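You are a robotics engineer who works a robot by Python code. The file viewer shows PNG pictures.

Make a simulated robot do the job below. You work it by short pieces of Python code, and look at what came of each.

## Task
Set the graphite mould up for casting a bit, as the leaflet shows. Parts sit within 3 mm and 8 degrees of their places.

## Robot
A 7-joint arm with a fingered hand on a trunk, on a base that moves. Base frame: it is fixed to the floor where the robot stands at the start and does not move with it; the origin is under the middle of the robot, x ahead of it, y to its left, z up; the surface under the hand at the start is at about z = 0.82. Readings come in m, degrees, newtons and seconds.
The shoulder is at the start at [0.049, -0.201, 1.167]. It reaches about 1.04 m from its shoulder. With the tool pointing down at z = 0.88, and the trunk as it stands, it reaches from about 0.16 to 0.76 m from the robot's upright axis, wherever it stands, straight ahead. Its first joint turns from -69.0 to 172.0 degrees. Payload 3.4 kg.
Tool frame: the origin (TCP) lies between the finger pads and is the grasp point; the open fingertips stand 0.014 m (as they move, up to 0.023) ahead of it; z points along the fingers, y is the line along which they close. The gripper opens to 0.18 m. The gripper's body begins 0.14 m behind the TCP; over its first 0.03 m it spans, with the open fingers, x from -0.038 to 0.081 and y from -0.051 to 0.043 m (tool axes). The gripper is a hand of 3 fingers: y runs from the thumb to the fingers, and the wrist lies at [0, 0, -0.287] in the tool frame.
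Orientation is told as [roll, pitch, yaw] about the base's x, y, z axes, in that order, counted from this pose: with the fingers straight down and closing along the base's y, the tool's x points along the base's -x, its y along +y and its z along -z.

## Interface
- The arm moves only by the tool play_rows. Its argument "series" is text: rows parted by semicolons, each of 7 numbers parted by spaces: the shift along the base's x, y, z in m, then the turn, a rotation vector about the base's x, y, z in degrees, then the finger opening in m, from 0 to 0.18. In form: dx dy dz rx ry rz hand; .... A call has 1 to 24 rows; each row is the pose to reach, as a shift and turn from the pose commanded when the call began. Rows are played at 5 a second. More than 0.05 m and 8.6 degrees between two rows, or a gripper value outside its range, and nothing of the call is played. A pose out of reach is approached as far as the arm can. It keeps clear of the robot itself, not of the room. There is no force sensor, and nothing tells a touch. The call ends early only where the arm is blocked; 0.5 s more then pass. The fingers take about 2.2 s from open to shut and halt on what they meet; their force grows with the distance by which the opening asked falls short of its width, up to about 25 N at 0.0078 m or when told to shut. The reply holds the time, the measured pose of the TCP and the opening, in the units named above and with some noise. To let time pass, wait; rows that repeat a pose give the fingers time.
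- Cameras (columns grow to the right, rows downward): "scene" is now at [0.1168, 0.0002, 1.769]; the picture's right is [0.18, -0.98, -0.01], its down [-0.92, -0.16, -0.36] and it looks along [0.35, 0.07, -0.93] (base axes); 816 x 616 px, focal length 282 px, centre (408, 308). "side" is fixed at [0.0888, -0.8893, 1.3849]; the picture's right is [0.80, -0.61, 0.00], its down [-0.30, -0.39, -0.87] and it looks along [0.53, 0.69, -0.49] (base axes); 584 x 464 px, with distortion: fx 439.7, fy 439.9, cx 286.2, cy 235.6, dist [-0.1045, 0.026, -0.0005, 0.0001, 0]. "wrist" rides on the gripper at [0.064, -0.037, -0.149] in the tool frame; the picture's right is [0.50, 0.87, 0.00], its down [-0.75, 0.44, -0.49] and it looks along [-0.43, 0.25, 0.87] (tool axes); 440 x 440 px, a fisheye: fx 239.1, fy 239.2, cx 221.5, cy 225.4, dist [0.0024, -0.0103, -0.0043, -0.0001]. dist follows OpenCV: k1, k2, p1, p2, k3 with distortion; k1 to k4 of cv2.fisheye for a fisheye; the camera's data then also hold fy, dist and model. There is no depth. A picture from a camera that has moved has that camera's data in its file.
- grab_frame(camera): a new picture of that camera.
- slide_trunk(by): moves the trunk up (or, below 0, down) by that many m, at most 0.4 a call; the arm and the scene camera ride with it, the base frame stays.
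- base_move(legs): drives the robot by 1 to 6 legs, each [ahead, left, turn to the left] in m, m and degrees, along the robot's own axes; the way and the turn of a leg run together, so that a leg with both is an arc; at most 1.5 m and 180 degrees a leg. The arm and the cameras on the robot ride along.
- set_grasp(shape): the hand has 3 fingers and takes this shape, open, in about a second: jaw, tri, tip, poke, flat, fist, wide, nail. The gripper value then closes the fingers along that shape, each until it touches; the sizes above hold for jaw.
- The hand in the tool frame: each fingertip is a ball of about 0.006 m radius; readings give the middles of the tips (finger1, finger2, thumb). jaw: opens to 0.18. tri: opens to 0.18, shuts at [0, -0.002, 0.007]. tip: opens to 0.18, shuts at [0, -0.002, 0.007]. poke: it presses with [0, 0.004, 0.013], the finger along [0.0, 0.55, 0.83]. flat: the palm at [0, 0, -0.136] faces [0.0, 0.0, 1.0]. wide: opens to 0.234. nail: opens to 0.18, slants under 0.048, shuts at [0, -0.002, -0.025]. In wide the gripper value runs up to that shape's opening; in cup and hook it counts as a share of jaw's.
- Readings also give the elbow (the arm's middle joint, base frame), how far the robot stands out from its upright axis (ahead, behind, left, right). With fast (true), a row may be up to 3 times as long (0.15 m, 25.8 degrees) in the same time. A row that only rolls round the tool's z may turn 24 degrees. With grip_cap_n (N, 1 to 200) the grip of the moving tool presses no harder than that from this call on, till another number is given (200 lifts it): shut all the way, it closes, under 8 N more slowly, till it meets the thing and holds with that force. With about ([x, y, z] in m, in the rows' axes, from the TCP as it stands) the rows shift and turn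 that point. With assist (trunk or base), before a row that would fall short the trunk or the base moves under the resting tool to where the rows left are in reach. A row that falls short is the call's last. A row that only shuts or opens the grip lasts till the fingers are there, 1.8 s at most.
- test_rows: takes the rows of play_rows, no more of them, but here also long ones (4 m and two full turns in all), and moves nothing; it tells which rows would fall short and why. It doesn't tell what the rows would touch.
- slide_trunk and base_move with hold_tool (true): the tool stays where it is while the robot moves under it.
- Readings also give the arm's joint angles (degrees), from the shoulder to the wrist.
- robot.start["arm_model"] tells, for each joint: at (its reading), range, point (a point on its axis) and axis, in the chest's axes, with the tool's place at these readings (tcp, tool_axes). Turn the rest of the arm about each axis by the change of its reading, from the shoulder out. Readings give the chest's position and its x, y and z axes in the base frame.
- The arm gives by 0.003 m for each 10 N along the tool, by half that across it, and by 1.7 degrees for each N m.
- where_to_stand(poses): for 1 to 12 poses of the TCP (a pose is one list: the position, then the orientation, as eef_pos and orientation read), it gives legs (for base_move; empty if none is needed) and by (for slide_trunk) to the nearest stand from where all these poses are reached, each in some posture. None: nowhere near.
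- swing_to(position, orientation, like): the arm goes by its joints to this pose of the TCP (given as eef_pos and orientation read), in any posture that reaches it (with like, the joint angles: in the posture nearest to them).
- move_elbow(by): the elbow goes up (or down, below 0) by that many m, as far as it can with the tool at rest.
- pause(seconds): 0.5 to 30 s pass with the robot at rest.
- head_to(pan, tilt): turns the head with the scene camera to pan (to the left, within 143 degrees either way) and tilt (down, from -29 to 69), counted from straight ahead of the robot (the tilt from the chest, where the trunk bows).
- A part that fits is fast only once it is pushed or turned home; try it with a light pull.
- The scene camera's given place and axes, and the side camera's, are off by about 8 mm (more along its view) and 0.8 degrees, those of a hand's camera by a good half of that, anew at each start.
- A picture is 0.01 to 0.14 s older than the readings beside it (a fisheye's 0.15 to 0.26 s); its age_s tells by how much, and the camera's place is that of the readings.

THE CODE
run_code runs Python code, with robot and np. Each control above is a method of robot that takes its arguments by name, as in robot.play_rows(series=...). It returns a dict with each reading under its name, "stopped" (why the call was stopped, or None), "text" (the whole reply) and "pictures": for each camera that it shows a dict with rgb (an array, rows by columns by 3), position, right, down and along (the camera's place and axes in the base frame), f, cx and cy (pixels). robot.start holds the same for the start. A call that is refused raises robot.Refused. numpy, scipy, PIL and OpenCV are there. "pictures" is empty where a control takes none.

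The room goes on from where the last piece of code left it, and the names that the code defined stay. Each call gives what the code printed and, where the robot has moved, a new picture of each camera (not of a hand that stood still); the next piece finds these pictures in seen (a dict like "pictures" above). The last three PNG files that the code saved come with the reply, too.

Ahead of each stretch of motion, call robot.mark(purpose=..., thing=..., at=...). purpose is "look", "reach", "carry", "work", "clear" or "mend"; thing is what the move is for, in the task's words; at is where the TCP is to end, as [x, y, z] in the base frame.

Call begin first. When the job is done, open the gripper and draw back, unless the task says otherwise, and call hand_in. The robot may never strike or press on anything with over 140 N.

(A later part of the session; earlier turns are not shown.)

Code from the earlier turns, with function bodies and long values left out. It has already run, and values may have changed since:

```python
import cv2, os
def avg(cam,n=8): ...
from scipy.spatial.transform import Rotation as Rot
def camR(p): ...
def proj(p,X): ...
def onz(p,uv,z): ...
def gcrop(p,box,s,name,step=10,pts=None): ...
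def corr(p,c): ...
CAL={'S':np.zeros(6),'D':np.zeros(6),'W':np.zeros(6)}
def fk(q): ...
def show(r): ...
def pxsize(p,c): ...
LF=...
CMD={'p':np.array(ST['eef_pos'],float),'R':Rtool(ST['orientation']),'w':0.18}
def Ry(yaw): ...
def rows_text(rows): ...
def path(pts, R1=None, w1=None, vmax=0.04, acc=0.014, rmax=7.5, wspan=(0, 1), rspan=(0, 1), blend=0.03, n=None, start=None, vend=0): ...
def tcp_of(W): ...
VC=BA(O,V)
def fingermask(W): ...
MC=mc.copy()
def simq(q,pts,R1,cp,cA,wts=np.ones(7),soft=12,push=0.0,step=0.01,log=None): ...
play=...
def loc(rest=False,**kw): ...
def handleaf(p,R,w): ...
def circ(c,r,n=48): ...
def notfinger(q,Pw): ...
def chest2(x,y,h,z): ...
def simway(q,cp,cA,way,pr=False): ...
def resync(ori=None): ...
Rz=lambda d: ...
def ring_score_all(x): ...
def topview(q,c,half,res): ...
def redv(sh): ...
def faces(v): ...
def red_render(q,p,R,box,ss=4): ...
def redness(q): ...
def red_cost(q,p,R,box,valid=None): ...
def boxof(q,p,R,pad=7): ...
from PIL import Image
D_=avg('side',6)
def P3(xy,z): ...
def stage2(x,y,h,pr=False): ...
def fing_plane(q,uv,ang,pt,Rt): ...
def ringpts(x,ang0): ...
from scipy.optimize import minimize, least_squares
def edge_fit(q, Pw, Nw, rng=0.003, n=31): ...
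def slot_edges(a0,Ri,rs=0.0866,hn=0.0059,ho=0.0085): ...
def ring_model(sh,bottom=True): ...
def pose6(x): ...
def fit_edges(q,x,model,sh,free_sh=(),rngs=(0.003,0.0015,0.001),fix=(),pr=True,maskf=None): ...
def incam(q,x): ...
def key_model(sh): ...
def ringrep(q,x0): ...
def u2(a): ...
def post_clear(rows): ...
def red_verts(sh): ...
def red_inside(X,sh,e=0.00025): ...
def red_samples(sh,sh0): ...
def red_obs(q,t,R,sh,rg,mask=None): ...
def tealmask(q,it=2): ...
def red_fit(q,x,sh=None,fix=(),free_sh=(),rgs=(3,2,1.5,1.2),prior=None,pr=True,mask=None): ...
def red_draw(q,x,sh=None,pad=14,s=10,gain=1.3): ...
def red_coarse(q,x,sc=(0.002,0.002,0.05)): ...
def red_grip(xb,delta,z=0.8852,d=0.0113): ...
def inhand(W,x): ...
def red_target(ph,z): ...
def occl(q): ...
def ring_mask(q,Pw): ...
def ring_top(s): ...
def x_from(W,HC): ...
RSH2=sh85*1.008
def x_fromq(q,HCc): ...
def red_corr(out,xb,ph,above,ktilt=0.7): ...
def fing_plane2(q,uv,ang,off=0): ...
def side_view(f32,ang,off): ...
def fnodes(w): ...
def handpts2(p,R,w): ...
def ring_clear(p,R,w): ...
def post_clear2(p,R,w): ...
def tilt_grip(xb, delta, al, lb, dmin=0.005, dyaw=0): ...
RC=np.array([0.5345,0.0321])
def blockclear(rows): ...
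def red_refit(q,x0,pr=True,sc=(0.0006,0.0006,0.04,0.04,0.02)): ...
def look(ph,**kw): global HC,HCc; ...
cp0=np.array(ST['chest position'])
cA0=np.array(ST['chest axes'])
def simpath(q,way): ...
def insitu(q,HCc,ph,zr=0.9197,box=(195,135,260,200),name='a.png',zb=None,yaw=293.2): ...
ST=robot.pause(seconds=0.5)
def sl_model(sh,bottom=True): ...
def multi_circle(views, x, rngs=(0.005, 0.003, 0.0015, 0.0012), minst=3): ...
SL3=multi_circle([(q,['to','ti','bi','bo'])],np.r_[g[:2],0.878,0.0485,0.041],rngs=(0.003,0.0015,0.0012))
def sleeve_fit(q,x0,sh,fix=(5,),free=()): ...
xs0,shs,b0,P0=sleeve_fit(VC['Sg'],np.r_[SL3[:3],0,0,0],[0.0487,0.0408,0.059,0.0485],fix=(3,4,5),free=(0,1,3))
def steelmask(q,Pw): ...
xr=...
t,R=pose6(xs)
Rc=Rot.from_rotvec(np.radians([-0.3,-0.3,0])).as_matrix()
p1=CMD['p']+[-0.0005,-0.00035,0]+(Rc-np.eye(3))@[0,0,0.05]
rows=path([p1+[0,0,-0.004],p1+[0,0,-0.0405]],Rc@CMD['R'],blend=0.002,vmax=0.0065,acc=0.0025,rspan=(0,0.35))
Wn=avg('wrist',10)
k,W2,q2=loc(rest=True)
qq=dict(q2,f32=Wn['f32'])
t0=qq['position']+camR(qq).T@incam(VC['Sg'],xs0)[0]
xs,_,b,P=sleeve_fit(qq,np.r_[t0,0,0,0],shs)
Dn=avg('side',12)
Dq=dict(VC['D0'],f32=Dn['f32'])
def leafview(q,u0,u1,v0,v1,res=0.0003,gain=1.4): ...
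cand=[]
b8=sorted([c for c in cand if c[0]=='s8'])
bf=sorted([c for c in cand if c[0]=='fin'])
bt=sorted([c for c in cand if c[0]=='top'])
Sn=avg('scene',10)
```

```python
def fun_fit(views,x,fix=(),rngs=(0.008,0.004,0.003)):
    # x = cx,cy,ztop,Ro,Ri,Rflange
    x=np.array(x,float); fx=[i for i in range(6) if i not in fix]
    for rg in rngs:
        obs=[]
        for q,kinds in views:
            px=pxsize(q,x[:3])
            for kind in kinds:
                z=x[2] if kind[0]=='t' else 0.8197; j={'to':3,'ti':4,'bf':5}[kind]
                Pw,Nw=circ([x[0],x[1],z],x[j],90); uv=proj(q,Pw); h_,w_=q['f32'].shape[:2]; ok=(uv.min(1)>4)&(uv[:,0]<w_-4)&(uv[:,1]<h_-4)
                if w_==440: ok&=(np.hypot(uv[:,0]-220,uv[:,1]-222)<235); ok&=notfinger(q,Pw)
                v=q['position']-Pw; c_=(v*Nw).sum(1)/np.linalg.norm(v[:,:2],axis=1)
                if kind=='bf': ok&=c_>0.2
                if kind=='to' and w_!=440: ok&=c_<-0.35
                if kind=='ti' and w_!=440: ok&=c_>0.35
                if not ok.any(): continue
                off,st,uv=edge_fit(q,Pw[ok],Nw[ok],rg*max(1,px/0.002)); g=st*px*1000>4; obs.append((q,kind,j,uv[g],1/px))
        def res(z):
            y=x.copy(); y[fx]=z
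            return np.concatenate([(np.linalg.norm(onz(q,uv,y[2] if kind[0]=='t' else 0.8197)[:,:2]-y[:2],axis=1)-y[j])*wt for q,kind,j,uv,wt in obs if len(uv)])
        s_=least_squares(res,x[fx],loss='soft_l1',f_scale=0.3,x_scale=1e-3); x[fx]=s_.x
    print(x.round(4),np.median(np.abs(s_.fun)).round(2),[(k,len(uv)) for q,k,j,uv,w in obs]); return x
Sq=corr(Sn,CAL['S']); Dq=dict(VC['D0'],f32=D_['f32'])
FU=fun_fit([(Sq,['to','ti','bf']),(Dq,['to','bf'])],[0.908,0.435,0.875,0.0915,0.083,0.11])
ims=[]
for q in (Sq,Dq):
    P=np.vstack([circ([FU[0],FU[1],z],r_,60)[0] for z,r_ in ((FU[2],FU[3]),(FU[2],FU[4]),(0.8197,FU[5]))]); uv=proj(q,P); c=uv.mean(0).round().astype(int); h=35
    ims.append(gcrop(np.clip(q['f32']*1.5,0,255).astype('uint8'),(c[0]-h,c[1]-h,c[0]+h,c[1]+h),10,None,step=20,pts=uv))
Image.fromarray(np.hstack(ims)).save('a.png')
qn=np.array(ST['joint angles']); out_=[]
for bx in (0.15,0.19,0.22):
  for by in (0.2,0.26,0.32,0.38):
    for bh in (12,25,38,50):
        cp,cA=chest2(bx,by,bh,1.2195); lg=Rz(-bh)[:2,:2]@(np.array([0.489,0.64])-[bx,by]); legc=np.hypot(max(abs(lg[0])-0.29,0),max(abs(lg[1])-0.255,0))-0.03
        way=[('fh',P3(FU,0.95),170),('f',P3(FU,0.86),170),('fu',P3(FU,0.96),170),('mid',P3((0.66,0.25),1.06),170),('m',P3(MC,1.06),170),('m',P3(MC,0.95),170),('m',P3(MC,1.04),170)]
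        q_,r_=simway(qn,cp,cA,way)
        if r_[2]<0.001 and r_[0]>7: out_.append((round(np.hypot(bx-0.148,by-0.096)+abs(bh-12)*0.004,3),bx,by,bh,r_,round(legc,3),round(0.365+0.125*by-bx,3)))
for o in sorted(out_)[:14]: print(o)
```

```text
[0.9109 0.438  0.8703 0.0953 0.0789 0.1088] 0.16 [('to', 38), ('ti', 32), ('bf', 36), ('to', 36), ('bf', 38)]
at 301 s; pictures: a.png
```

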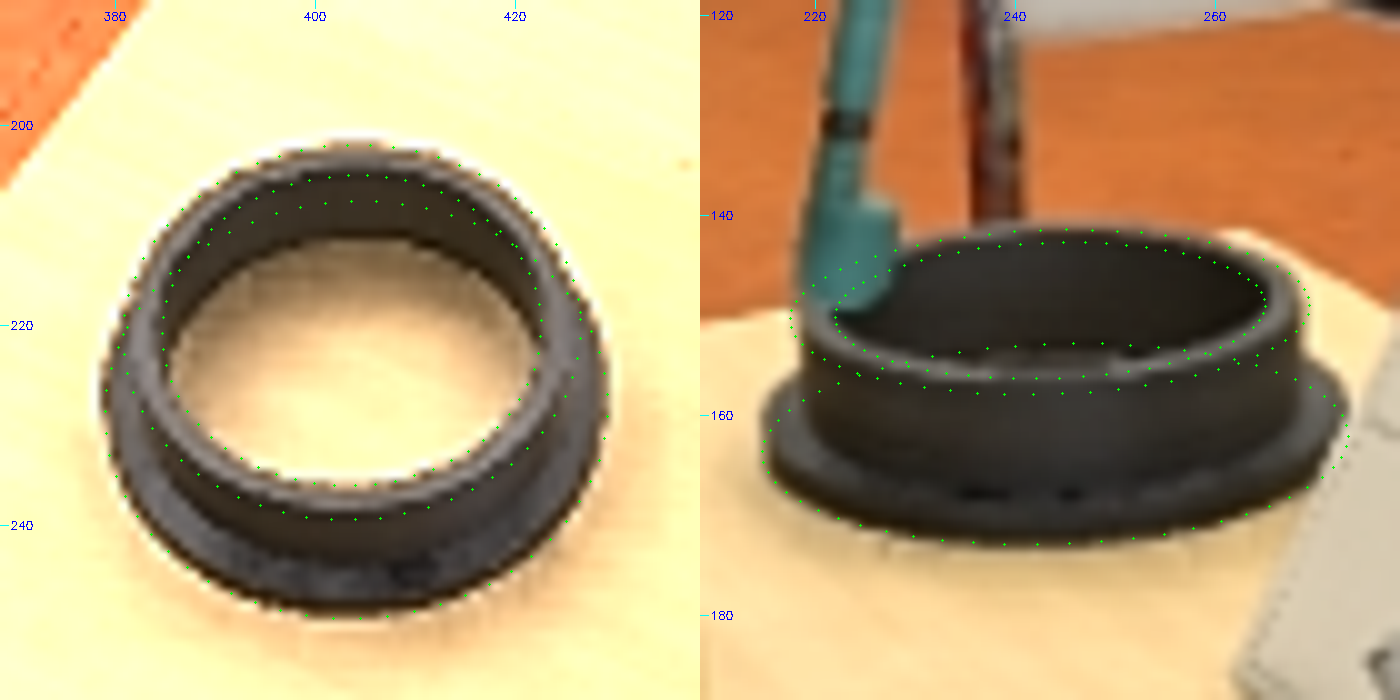

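```python
FU=np.array([0.909,0.436,0.874,0.091,0.080,0.109])
qs=simq(qn,[P3(CMD['p'],1.03)],CMD['R'],cp0,cA0,soft=25)[0]; print(qs.round(0))
def st3(bx,by,bh,pr=False,yaw=170):
    cp,cA=chest2(bx,by,bh,1.2195); lg=Rz(-bh)[:2,:2]@(np.array([0.489,0.64])-[bx,by]); legc=np.hypot(max(abs(lg[0])-0.29,0),max(abs(lg[1])-0.255,0))-0.03
    way=[('fh',P3(FU,0.95),yaw),('f',P3(FU,0.86),yaw),('fu',P3(FU,0.96),yaw),('mid',P3((0.66,0.25),1.06),yaw),('m',P3(MC,1.06),yaw),('m',P3(MC,0.95),yaw),('m',P3(MC,1.04),yaw)]
    return simway(qs,cp,cA,way,pr=pr)[1],round(legc,3),round(0.365+0.125*by-bx,3)
for c in ((0.15,0.40,30),(0.19,0.30,30),(0.17,0.3,42),(0.22,0.3,20)): print(c,st3(*c,pr=True))
```

```text
[ 95.  51. -75. 125. -80. 103. -26.]
   fh [ 89.  44. -81.  54. -96.  95. -40.] [0.66 0.18 1.21] 12.3 0.0
   f [ 82.  43. -82.  53. -96.  87. -40.] [0.65 0.19 1.17] 22.6 0.0
   fu [ 90.  44. -81.  54. -95.  96. -40.] [0.66 0.18 1.22] 19.1 0.0
   mid [101.  85. -79. 114. -81. 108. -20.] [ 0.52 -0.06  1.24] 6.9 0.0
   m [ 96. 128. -69. 123. -79. 112. -54.] [ 0.25 -0.14  1.22] 3.5 0.0
   m [ 98. 133. -88. 127. -90.  98. -56.] [ 0.22 -0.14  1.19] 8.1 0.0
   m [ 90. 131. -71. 124. -79. 105. -55.] [ 0.23 -0.14  1.23] 10.0 0.0
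(0.15, 0.4, 30) ((3.5, 1.17, 0.0), np.float64(0.094), 0.265)
   fh [ 90.  34. -82.  54. -95.  95. -30.] [0.7  0.15 1.21] 12.5 0.0
   f [ 83.  34. -83.  53. -97.  87. -31.] [0.7  0.15 1.17] 22.6 0.0
   fu [ 90.  34. -82.  54. -95.  96. -30.] [0.7  0.15 1.22] 19.3 0.0
   mid [100.  71. -79. 118. -78. 106.  -1.] [ 0.62 -0.09  1.25] 9.4 0.0
   m [ 99. 119. -68. 137. -71. 112. -29.] [ 0.35 -0.24  1.21] 3.4 0.0
   m [ 97. 126. -88. 142. -87.  96. -34.] [ 0.31 -0.24  1.2 ] 2.3 0.0
   m [ 93. 122. -68. 138. -73. 106. -32.] [ 0.33 -0.24  1.23] 2.9 0.0
(0.19, 0.3, 30) ((2.3, 1.17, 0.0), np.float64(0.109), 0.212)
   fh [ 88.  52. -81.  61. -95.  95. -29.] [0.71 0.14 1.21] 12.3 0.0
   f [ 81.  51. -82.  60. -96.  87. -29.] [0.71 0.14 1.18] 22.6 0.0
   fu [ 89.  51. -81.  61. -95.  96. -29.] [0.71 0.14 1.22] 18.8 0.0
   mid [100.  88. -77. 121. -78. 108.  -3.] [ 0.61 -0.08  1.23] 6.7 0.0
   m [ 96. 138. -65. 136. -72. 112. -37.] [ 0.31 -0.21  1.21] 3.2 0.0
   m [110. 144. -89. 141. -91. 109. -42.] [ 0.28 -0.2   1.13] 2.7 0.0
   m [ 97. 139. -69. 137. -75. 110. -38.] [ 0.3  -0.21  1.2 ] 4.0 0.0
(0.17, 0.3, 42) ((2.7, 1.13, 0.0), np.float64(0.145), 0.232)
   fh [ 90.  21. -83.  51. -95.  94. -30.] [0.7  0.15 1.22] 12.6 0.0
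   f [ 84.  21. -85.  50. -97.  87. -31.] [0.7  0.15 1.17] 22.9 0.0
   fu [ 91.  21. -83.  51. -95.  95. -30.] [0.7  0.15 1.22] 19.8 0.0
   mid [ 99.  58. -79. 117. -78. 104.   1.] [ 0.63 -0.09  1.26] 11.0 0.0
   m [103. 105. -73. 138. -70. 111. -24.] [ 0.38 -0.26  1.21] 4.1 0.0
   m [ 96. 112. -89. 143. -87.  95. -29.] [ 0.33 -0.26  1.21] 0.9 0.0
   m [ 98. 107. -72. 140. -72. 107. -25.] [ 0.36 -0.26  1.22] 1.5 0.0
(0.22, 0.3, 20) ((0.9, 1.17, 0.0), np.float64(0.049), 0.182)
at 301 s; pictures: none, as the robot has not moved
```

```python
def st3(bx,by,bh,cz=1.2195,pr=False,yaw=170):
    cp,cA=chest2(bx,by,bh,cz); lg=Rz(-bh)[:2,:2]@(np.array([0.489,0.64])-[bx,by]); legc=np.hypot(max(abs(lg[0])-0.29,0),max(abs(lg[1])-0.255,0))-0.03
    way=[('fh',P3(FU,0.95),yaw),('f',P3(FU,0.86),yaw),('fu',P3(FU,0.96),yaw),('mid',P3((0.64,0.18),1.055),yaw),('m',P3(MC,1.055),yaw),('m',P3(MC,0.95),yaw),('m',P3(MC,1.03),yaw)]
    return simway(qs,cp,cA,way,pr=pr)[1],round(float(legc),3),round(0.365+0.125*by-bx,3)
res_=[]
for cz in (1.2195,1.28):
  for bx in (0.13,0.165,0.2):
    for by in (0.26,0.32,0.38,0.44):
      for bh in (12,24,36):
        r_=st3(bx,by,bh,cz)
        if r_[0][2]<0.001: res_.append((r_[0][0],cz,bx,by,bh,r_))
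for cz in (1.2195,1.28):
    for o in sorted([r for r in res_ if r[1]==cz],reverse=True)[:10]: print(o)
```

```text
(7.0, 1.2195, 0.165, 0.32, 12, ((7.0, 1.18, 0.0002), 0.063, 0.24))
(6.6, 1.2195, 0.2, 0.32, 12, ((6.6, 1.18, 0.0), 0.029, 0.205))
(6.0, 1.2195, 0.2, 0.26, 12, ((6.0, 1.18, 0.0), 0.061, 0.197))
(5.8, 1.2195, 0.165, 0.26, 24, ((5.8, 1.18, 0.0), 0.131, 0.232))
(5.1, 1.2195, 0.165, 0.38, 12, ((5.1, 1.18, 0.0), 0.051, 0.247))
(4.9, 1.2195, 0.13, 0.44, 36, ((4.9, 1.17, 0.0), 0.088, 0.29))
(4.7, 1.2195, 0.2, 0.38, 12, ((4.7, 1.17, 0.0), 0.017, 0.212))
(4.5, 1.2195, 0.13, 0.38, 36, ((4.5, 1.18, 0.0), 0.123, 0.282))
(4.4, 1.2195, 0.2, 0.44, 24, ((4.4, 1.17, 0.0), 0.025, 0.22))
(4.4, 1.2195, 0.13, 0.44, 12, ((4.4, 1.18, 0.0), 0.073, 0.29))
(13.0, 1.28, 0.2, 0.38, 12, ((13.0, 1.21, 0.0), 0.017, 0.212))
(12.9, 1.28, 0.2, 0.44, 12, ((12.9, 1.2, 0.0), 0.004, 0.22))
(12.9, 1.28, 0.165, 0.44, 12, ((12.9, 1.21, 0.0), 0.039, 0.255))
(12.9, 1.28, 0.165, 0.38, 12, ((12.9, 1.21, 0.0), 0.051, 0.247))
(12.8, 1.28, 0.2, 0.44, 24, ((12.8, 1.21, 0.0), 0.025, 0.22))
(12.8, 1.28, 0.165, 0.38, 24, ((12.8, 1.21, 0.0), 0.082, 0.247))
(12.7, 1.28, 0.165, 0.44, 24, ((12.7, 1.21, 0.0), 0.057, 0.255))
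(12.7, 1.28, 0.13, 0.44, 24, ((12.7, 1.21, 0.0), 0.089, 0.29))
(12.7, 1.28, 0.13, 0.38, 24, ((12.7, 1.21, 0.0), 0.114, 0.282))
(11.8, 1.28, 0.13, 0.32, 36, ((11.8, 1.21, 0.0), 0.159, 0.275))
at 301 s; pictures: none, as the robot has not moved
```

```python
print(st3(0.16,0.32,24,pr=True))
p0=CMD['p']+[0,0,-0.0015]; R0=CMD['R']
robot.mark(purpose='clear',thing='steel sleeve',at=[float(p0[0]),float(p0[1]),1.03])
rel_rows=[(p0,R0,0.08),(p0,R0,0.12)]
rows=path([P3(p0,1.03)],None,0.16,vmax=0.03,acc=0.012,wspan=(0.1,1),start=rel_rows[-1])
r=play(rel_rows+rows); print(ST['fingertips'])
Wn=avg('wrist',10); k,W2,q2=loc(rest=False); qq=dict(q2,f32=Wn['f32']); qq.pop('fm',None); VC['S_seat']=qq
xs,_,b,P=sleeve_fit(qq,np.r_[RC,0.9635,0,0,0],shs,fix=(3,4,5)); print(b)
gcrop(np.clip(qq['f32']*1.5,0,255).astype('uint8'),(130,60,310,240),6,'a.png',step=20)
Dn=avg('side',12); Dq=dict(VC['D0'],f32=Dn['f32'])
gcrop(np.clip(Dn['f32']*1.6,0,255).astype('uint8'),(158,150,250,235),12,'c.png',step=10,pts=proj(Dq,np.r_[circ([RC[0],RC[1],0.9635],0.0485,60)[0],circ(xr[:3],0.0992,90)[0]]))
```

```text
fh [ 91.  23. -82.  39. -96.  94. -41.] [0.65 0.19 1.22] 12.4 0.0
   f [ 84.  23. -83.  38. -97.  87. -41.] [0.65 0.19 1.18] 23.3 0.0
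   fu [ 91.  23. -82.  39. -96.  95. -41.] [0.65 0.19 1.22] 20.2 0.0
   mid [100.  77. -80. 116. -80. 106. -15.] [ 0.52 -0.14  1.24] 9.0 0.0
   m [100. 109. -74. 130. -76. 111. -33.] [ 0.33 -0.23  1.21] 4.3 0.0
   m [ 95. 114. -89. 134. -88.  95. -36.] [ 0.3  -0.23  1.21] 9.6 0.0
   m [ 95. 111. -74. 132. -78. 105. -34.] [ 0.32 -0.23  1.22] 9.6 0.0
((4.3, 1.18, 0.0), 0.111, 0.245)
t 303.6 pos [0.5338, 0.0334, 1.0307] ori [0.5, 0.0, -157.4] w 0.1609 q [90.3, 50.5, -73.4, 124.8, -82.9, 103.6, -25.8] base [0.1477, 0.0962, 12.1] stopped None
   err mm [-0.3  1.   0.7] deg [-0.16  0.11 -0.4 ]
[[0.0753, 0.0429, 0.0072], [-0.0752, 0.0425, 0.0067], [0.0003, -0.0851, 0.0073]]
W101 n 9 med res 0.12 bad [('bolt0', np.float64(1.0))] tcp [0.5342 0.0347 1.029 ] -cmd [ 0.2  2.3 -1. ] -read [ 0.4  1.3 -1.7] rot [-0.21  0.44 -0.39]
pos [0.5352 0.0325 0.9655] tilt [0. 0.] yaw 0.0 sh [0.0485 0.0413 0.059  0.0501] res [0.15, 0.25, 0.28, 0.14] 168
[0.5352 0.0325 0.9065]
at 304 s; pictures: scene, wrist, side, a.png, c.png
```

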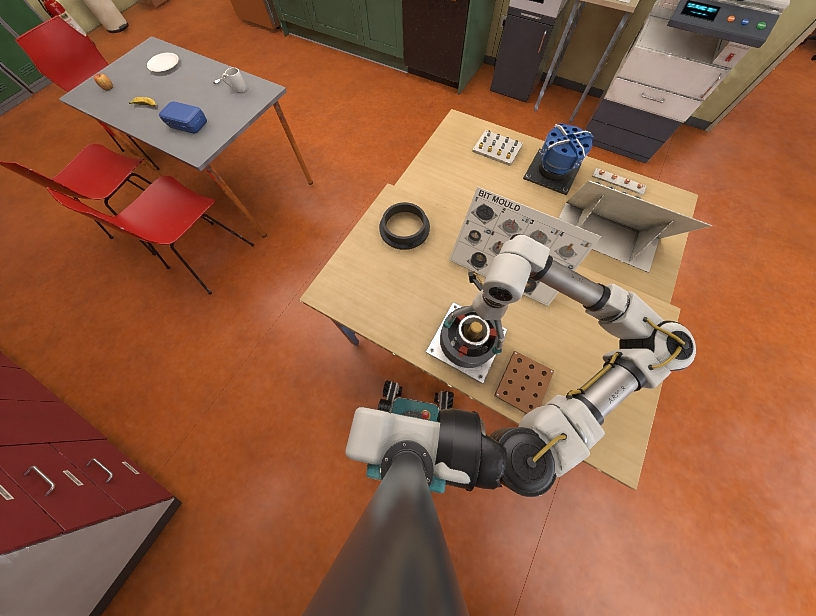

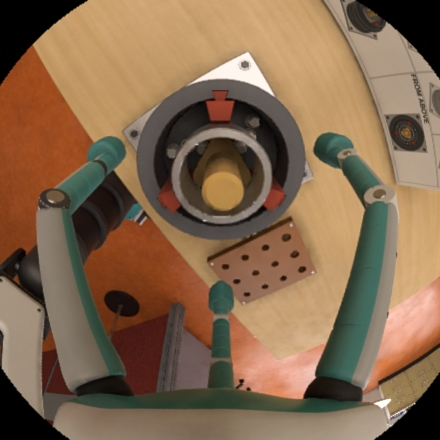

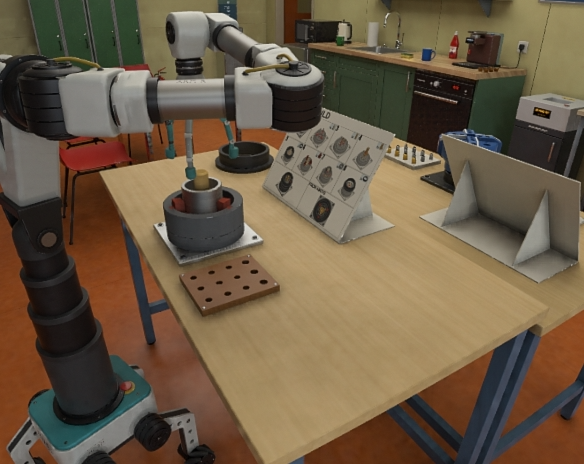

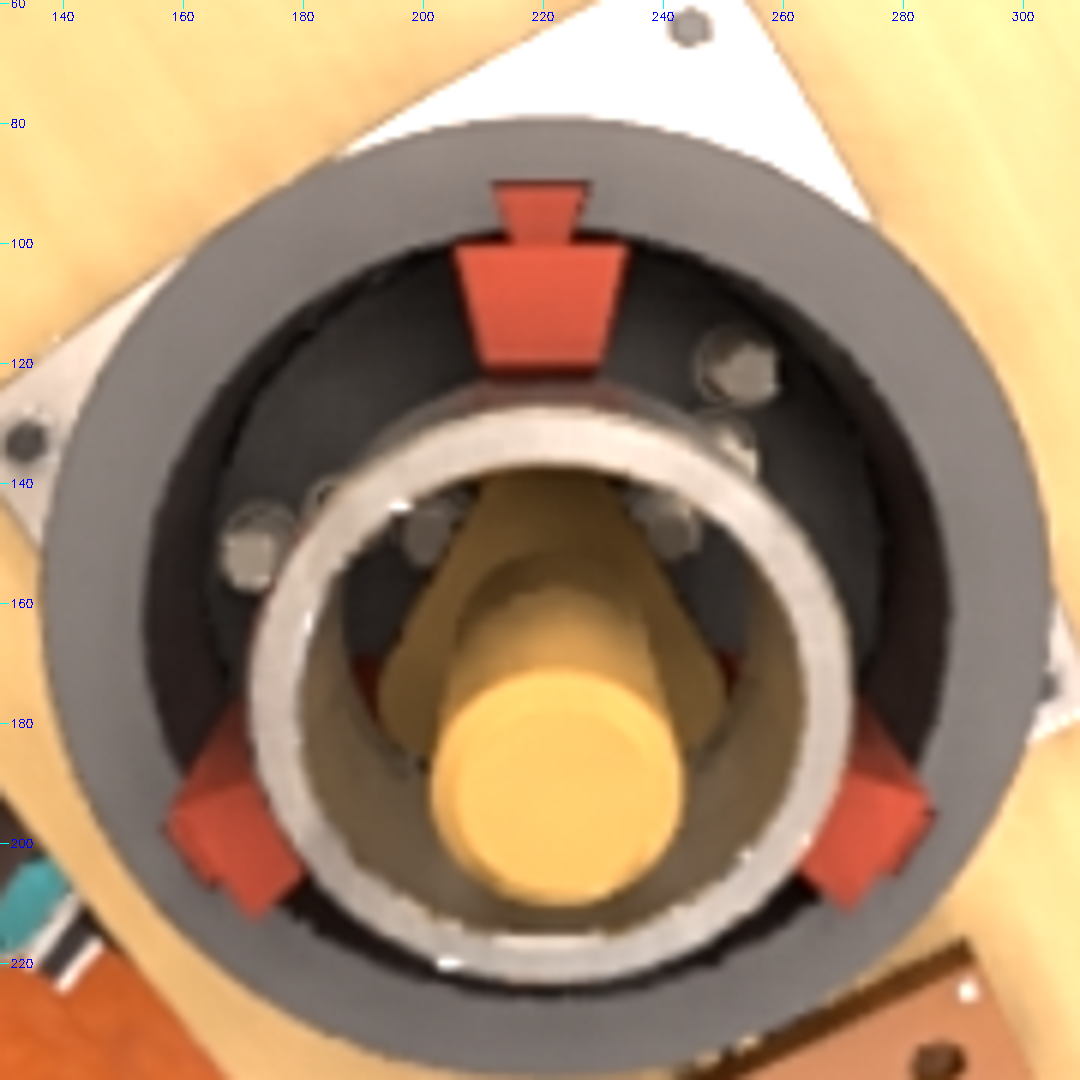

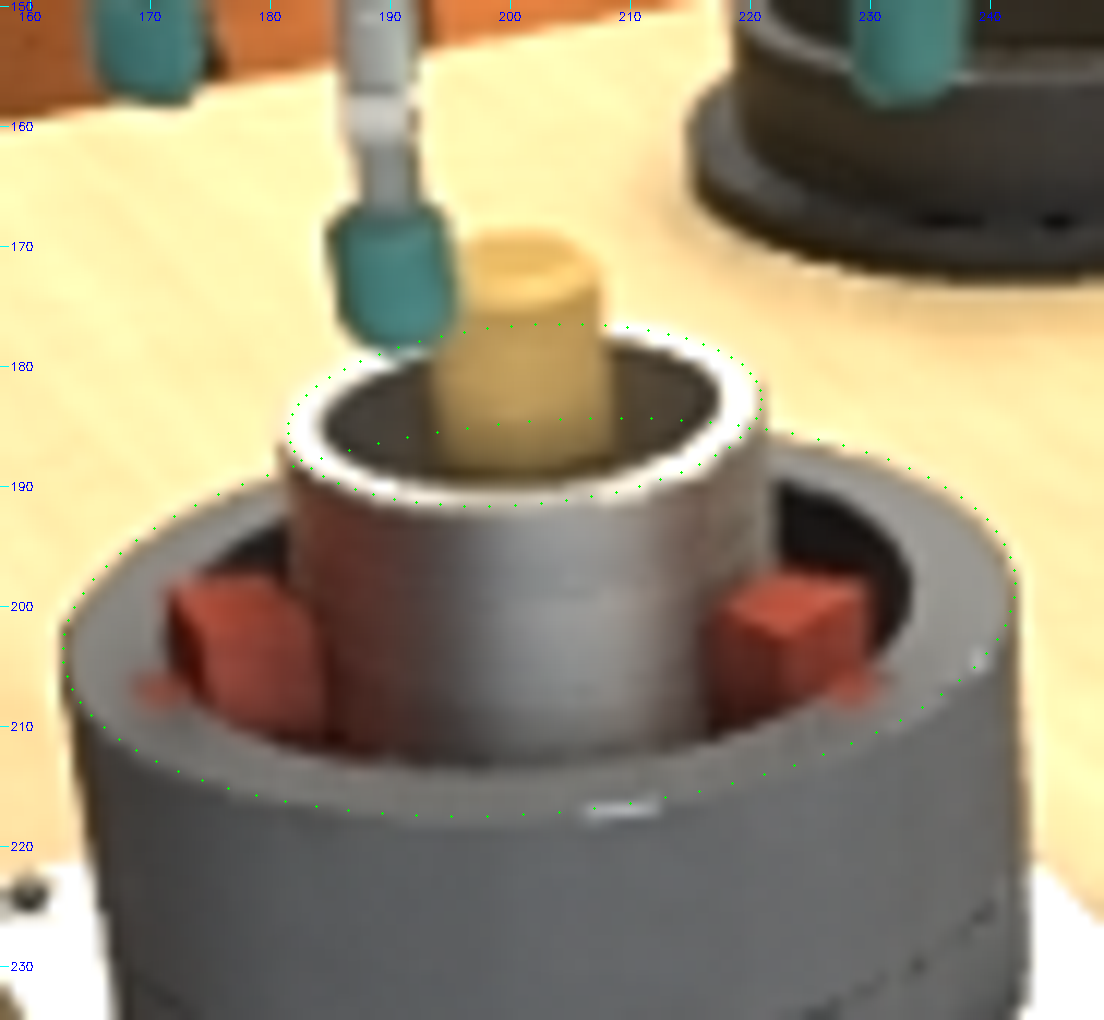

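```python
for c in ((0.17,0.29,18),(0.165,0.31,19),(0.17,0.30,21),(0.16,0.32,24)): print(c,st3(*c))
bx,by,bh=0.168,0.305,20.0; x0_,y0_,h0_=ST['robot x, y, heading']; print(st3(bx,by,bh,pr=True))
th=bh-h0_; leg=(Rz(-h0_-th/2)@[bx-x0_,by-y0_,0])[:2]; print(leg,th)
robot.mark(purpose='reach',thing='funnel ring',at=[0.909,0.436,0.86])
Rb=CMD['R'].copy()
ST=robot.base_move(legs=[[float(leg[0]),float(leg[1]),float(th)]]); show(ST)
resync(Rz(ST['robot x, y, heading'][2]-h0_)@Rb)
```

```text
(0.17, 0.29, 18) ((6.4, 1.18, 0.0), 0.092, 0.231)
(0.165, 0.31, 19) ((5.3, 1.18, 0.0), 0.094, 0.239)
(0.17, 0.3, 21) ((5.1, 1.18, 0.0), 0.1, 0.232)
(0.16, 0.32, 24) ((4.3, 1.18, 0.0), 0.111, 0.245)
   fh [ 91.  15. -83.  32. -96.  94. -43.] [0.64 0.2  1.22] 12.5 0.0
   f [ 84.  14. -84.  31. -97.  86. -43.] [0.64 0.2  1.18] 23.7 0.0
   fu [ 92.  14. -83.  32. -96.  94. -43.] [0.64 0.2  1.23] 20.7 0.0
   mid [ 99.  70. -80. 115. -79. 105. -13.] [ 0.53 -0.14  1.25] 10.0 0.0
   m [103. 101. -77. 131. -75. 110. -28.] [ 0.35 -0.25  1.22] 5.2 0.0
   m [ 95. 106. -89. 135. -87.  94. -31.] [ 0.32 -0.25  1.21] 9.2 0.0
   m [ 98. 103. -77. 132. -78. 106. -29.] [ 0.34 -0.25  1.22] 9.5 0.0
((5.2, 1.18, 0.0), 0.096, 0.235)
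[0.0772 0.195 ] 7.9
t 305.9 pos [0.5583, 0.2966, 1.0293] ori [0.5, 0.1, -149.3] w 0.1609 q [90.3, 50.5, -73.4, 124.8, -82.8, 103.7, -25.7] base [0.1691, 0.3086, 20.1] stopped None
cmd [0.5593 0.2953 1.03  ] read [0.5583, 0.2966, 1.0293]
at 306 s; pictures: scene, wrist, side
```

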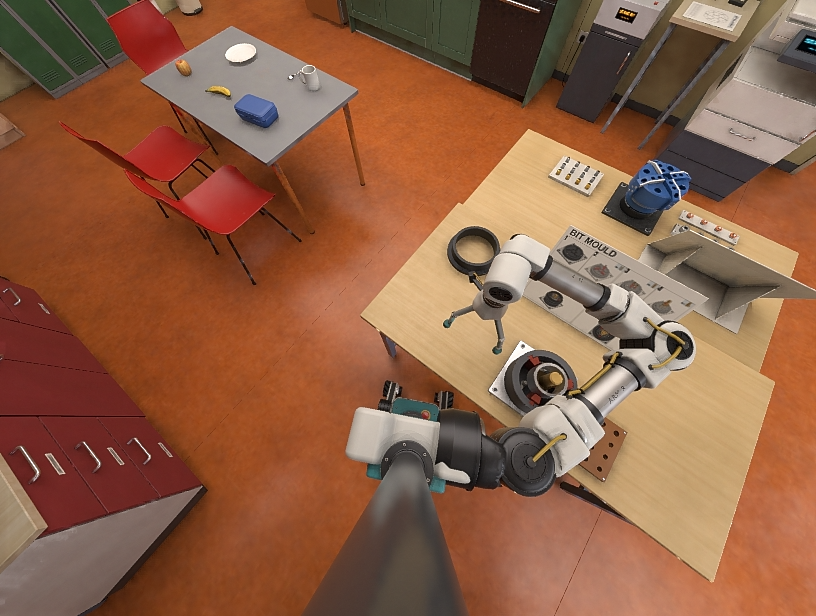

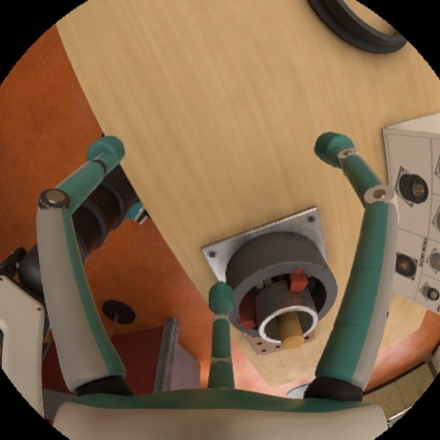

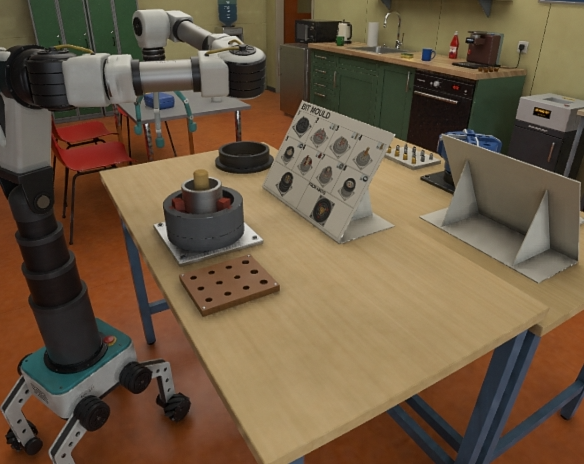

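```python
hv=P3(FU,0.897)
rows=path([P3(FU[:2]-[0.01,0.004],0.975),hv],Ry(210),0.234,blend=0.06,vmax=0.044,acc=0.013,wspan=(0,0.6))
print(len(rows),min(handleaf(*r_) for r_ in rows))
t_=robot.test_rows(series=rows_text(rows))['text']; assert 'every row' in t_, t_
t_=robot.test_rows(series=rows_text(rows[::3]+[rows[-1]]+[(p_,Ry(210),0.2) for p_ in (P3(FU,0.855),P3(FU,0.95),P3((0.7,0.3),1.04),P3((0.6,0.13),1.058),P3(MC,1.058),P3(MC,0.945),P3(MC,1.04))]))['text']; print(t_)
robot.mark(purpose='reach',thing='funnel ring',at=[0.909,0.436,0.86])
r=play(rows); print(ST['fingertips'])
W=avg('wrist',8); q=VC['Fh']=corr(W,CAL['W'])
gcrop(np.clip(q['f32']*1.7,0,255).astype('uint8'),(70,20,370,320),3.6,'a.png',step=20)
```

```text
15 0.1201842050447819
every row is in reach
fingertips at the last pose, as now bent (base frame): [[0.621, 0.032, 1.033], [0.49, -0.042, 1.033], [0.492, 0.107, 1.033]]
t 309.4 pos [0.908, 0.4371, 0.8984] ori [-0.1, -0.2, -150.3] w 0.2324 q [85.6, 15.7, -79.7, 35.2, -100.9, 89.6, -80.7] base [0.1679, 0.3061, 20.0] stopped None
   err mm [-1.   1.1  1.4] deg [-0.01  0.22 -0.3 ]
[[0.107, 0.0609, -0.0095], [-0.1071, 0.0617, -0.0094], [0.0002, -0.1236, -0.0087]]
at 309 s; pictures: scene, wrist, side, a.png
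```

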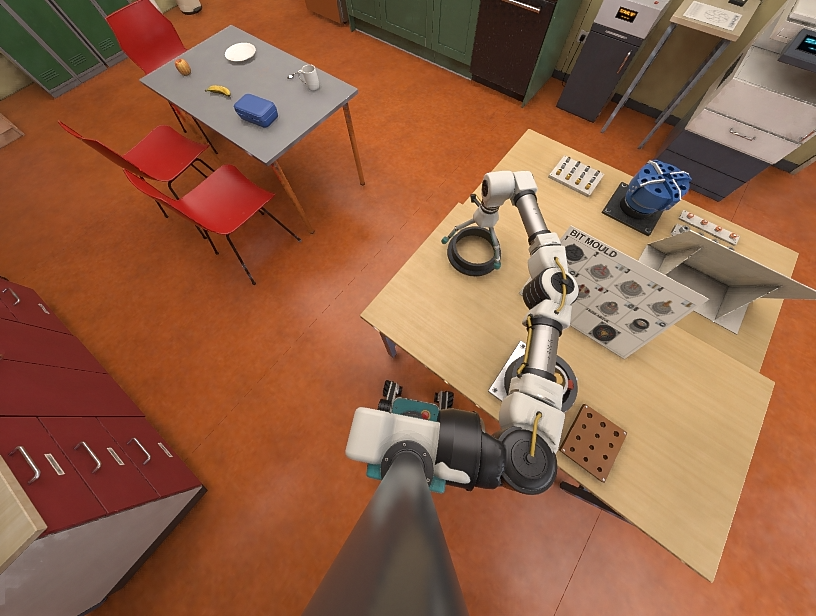

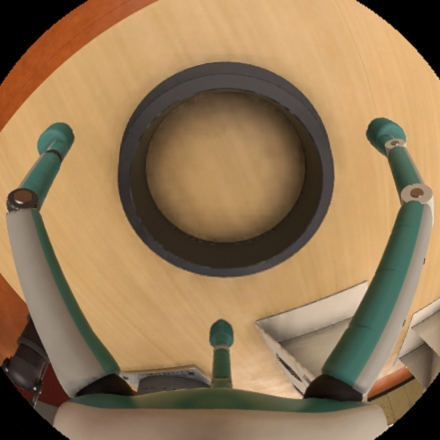

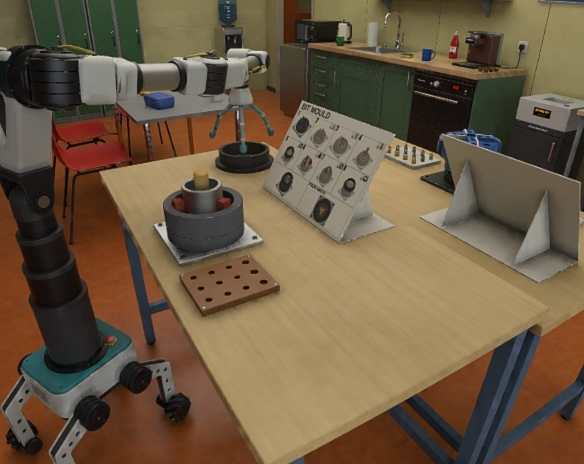

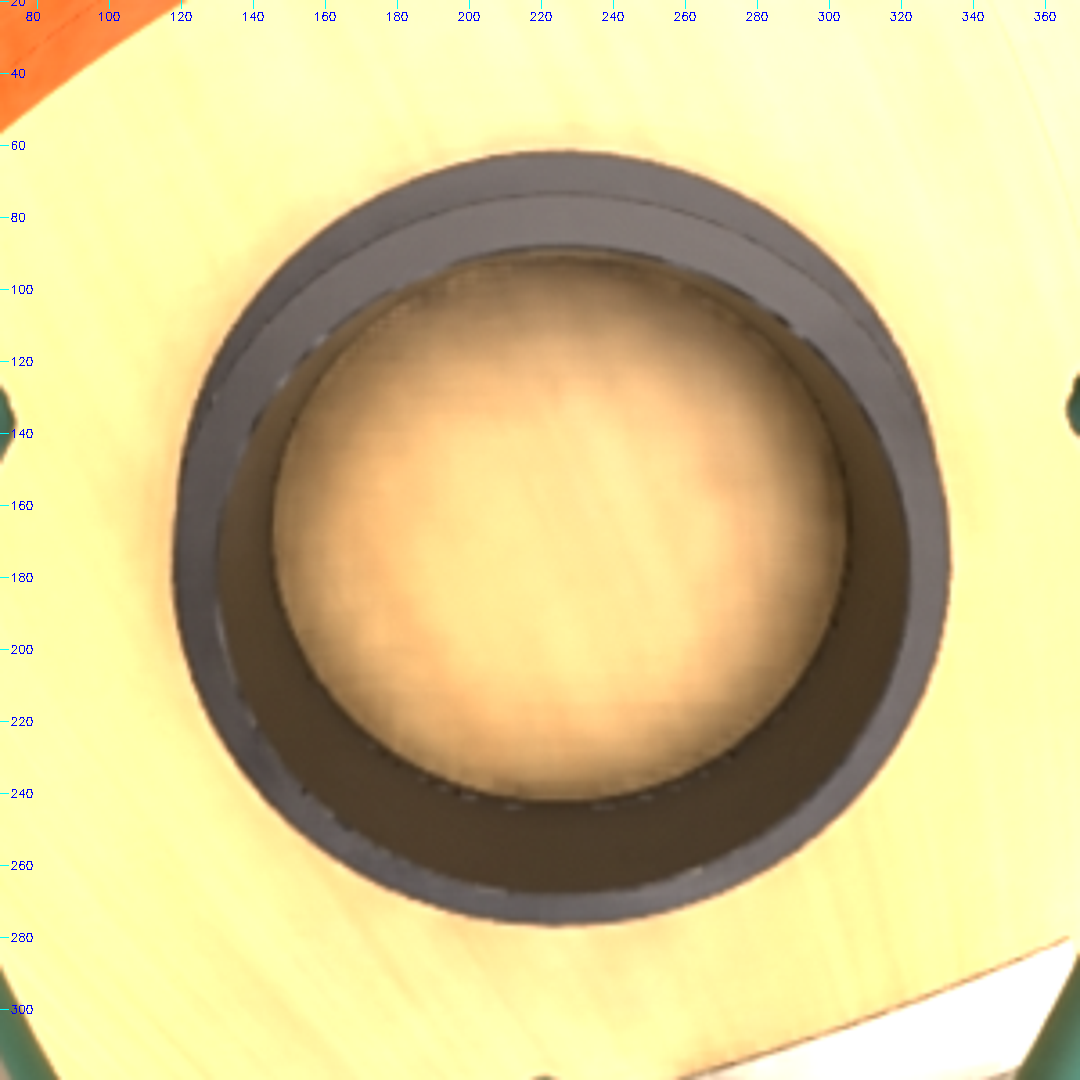

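```python
def fun_model_for(camb):
    def model(sh):
        Ro,Ri,Hi,Rf,Hf=sh; P1,N1=circ([0,0,0],Ro,120); P2,N2=circ([0,0,0],Ri,120); P3_,N3=circ([0,0,-Hi],Ri,120); P4,N4=circ([0,0,-Hf],Rf,120)
        a=np.abs((np.degrees(np.arctan2(N1[:,1],N1[:,0]))-camb+180)%360-180); k1=(a>75); k3=a>35; k4=a<50
        return np.r_[P1[k1],P2,P3_[k3],P4[k4]],np.r_[N1[k1],N2,N3[k3],N4[k4]],np.r_[np.zeros(k1.sum()),np.ones(120),np.full(k3.sum(),2),np.full(k4.sum(),3)]
    return model
def nofing(q,Pw):
    uv=np.clip(np.round(proj(q,Pw)).astype(int),0,439); return ~(tealmask(q,3))[uv[:,1],uv[:,0]]
fm=fun_model_for(60)
c0=onz(q,np.array([[118,178],[333,178],[226,277],[226,73.]]),0.874); print(c0,c0.mean(0))
xf,shf=fit_edges(q,np.r_[c0.mean(0)[:2],0.874,0,0,0],fm,[0.0905,0.079,0.045,0.109,0.04],free_sh=(0,1,2,3),fix=(2,3,4,5),rngs=(0.004,0.003,0.0015,0.001))
t,R=pose6(xf); gcrop(np.clip(q['f32']*1.7,0,255).astype('uint8'),(90,40,360,300),4,'a.png',step=20,pts=proj(q,t+fm(shf)[0]@R.T))
print(tcp_of(W)[0],CMD['p'])
Dn=avg('side',12); Dq=dict(VC['D0'],f32=Dn['f32'])
P=np.vstack([circ([xf[0],xf[1],z],r_,60)[0] for z,r_ in ((xf[2],shf[0]),(0.8197,shf[3]),(xf[2]-shf[4],shf[3]))])
gcrop(np.clip(Dn['f32']*2.2,0,255).astype('uint8'),(205,125,285,180),13,'b.png',step=10,pts=proj(Dq,P))
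```

```text
[[0.8466 0.4934 0.874 ]
 [1.0015 0.4024 0.874 ]
 [0.8711 0.357  0.874 ]
 [0.9631 0.5153 0.874 ]] [0.9206 0.442  0.874 ]
pos [0.9176 0.4364 0.874 ] tilt [0. 0.] yaw 0.0 sh [0.0918 0.0804 0.0542 0.1145 0.04  ] res [0.26, 0.31, 0.26, 0.21] 235
[0.9108 0.4364 0.8981] [0.909 0.436 0.897]
at 309 s; pictures: a.png, b.png
```

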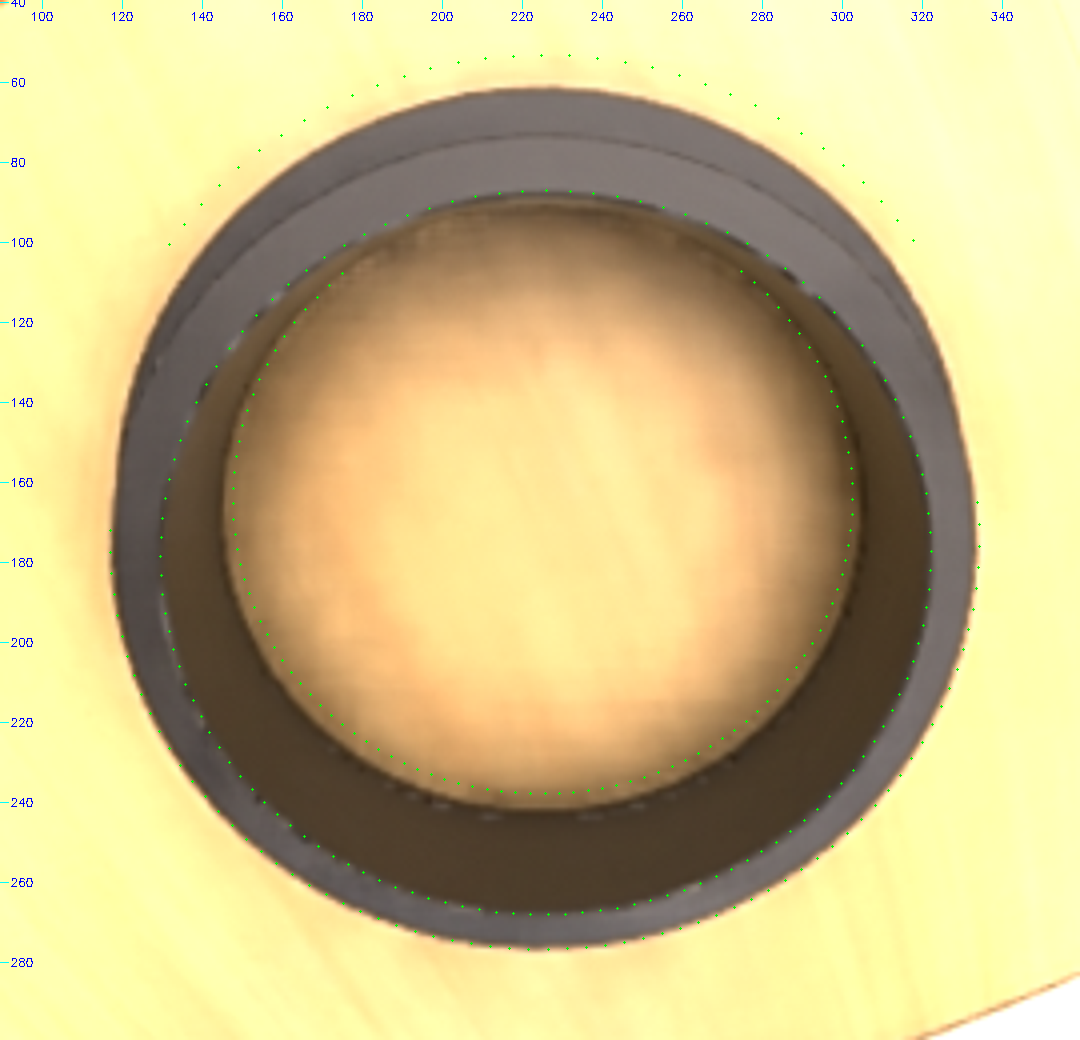

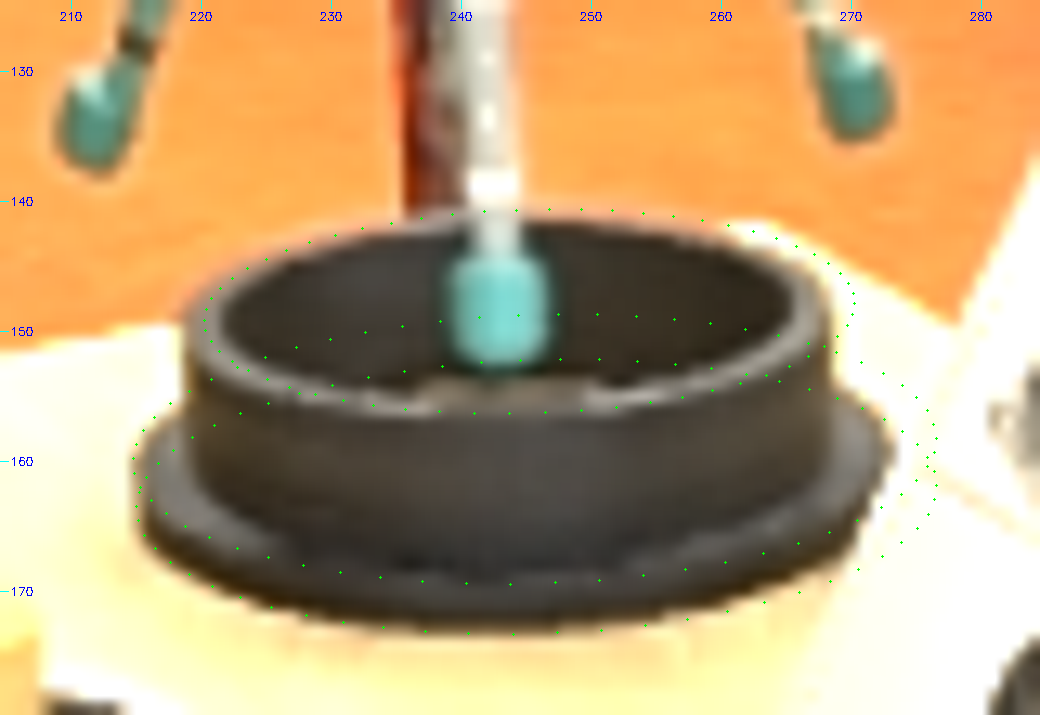

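```python
xf,shf=fit_edges(q,xf,fm,[0.0918,0.0804,0.046,0.107,0.04],free_sh=(0,1,2,3),fix=(2,3,4,5),rngs=(0.003,0.0015,0.001))
d=(xf[:2]-tcp_of(W)[0][:2])-0.001*u2(60); g=np.r_[CMD['p'][:2]+d,0.865]; print(d)
robot.mark(purpose='reach',thing='funnel ring',at=[float(v) for v in g])
rows=path([P3(g,0.885),g],None,0.22,blend=0.008,vmax=0.015,acc=0.008)+[(g,CMD['R'],0.165)]
r=play(rows,grip_cap_n=200); print(ST['fingertips'])
W=avg('wrist',8); q=VC['Fg']=corr(W,CAL['W'])
xfg,shg=fit_edges(q,np.r_[tcp_of(W)[0][:2],0.874,0,0,0],fm,shf,free_sh=(1,2,3),fix=(3,4,5),rngs=(0.003,0.0015,0.001),maskf=nofing); print(tcp_of(W)[0])
t,R=pose6(xfg); gcrop(np.clip(q['f32']*1.7,0,255).astype('uint8'),(70,30,370,330),3.6,'a.png',step=20,pts=proj(q,t+fm(shg)[0]@R.T))
```

```text
pos [0.9173 0.4363 0.874 ] tilt [0. 0.] yaw 0.0 sh [0.0917 0.0805 0.0466 0.1071 0.04  ] res [0.16, 0.38, 0.21, 0.08] 301
[ 0.006 -0.001]
t 312.1 pos [0.9136, 0.4368, 0.8665] ori [-0.2, -0.2, -150.4] w 0.1743 q [83.5, 14.0, -79.8, 30.6, -101.1, 86.7, -83.5] base [0.1679, 0.3061, 20.0] stopped None
   err mm [-1.4  1.8  1.5] deg [ 0.07  0.27 -0.4 ]
[[0.083, 0.048, 0.0058], [-0.0833, 0.0492, 0.0064], [0.0007, -0.098, 0.0057]]
pos [0.9164 0.4371 0.8756] tilt [0. 0.] yaw 0.0 sh [0.0917 0.0802 0.0458 0.1068 0.04  ] res [0.15, 0.37, 0.26, 0.06] 283
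[0.9161 0.4376 0.8663]
at 312 s; pictures: scene, wrist, side, a.png
```

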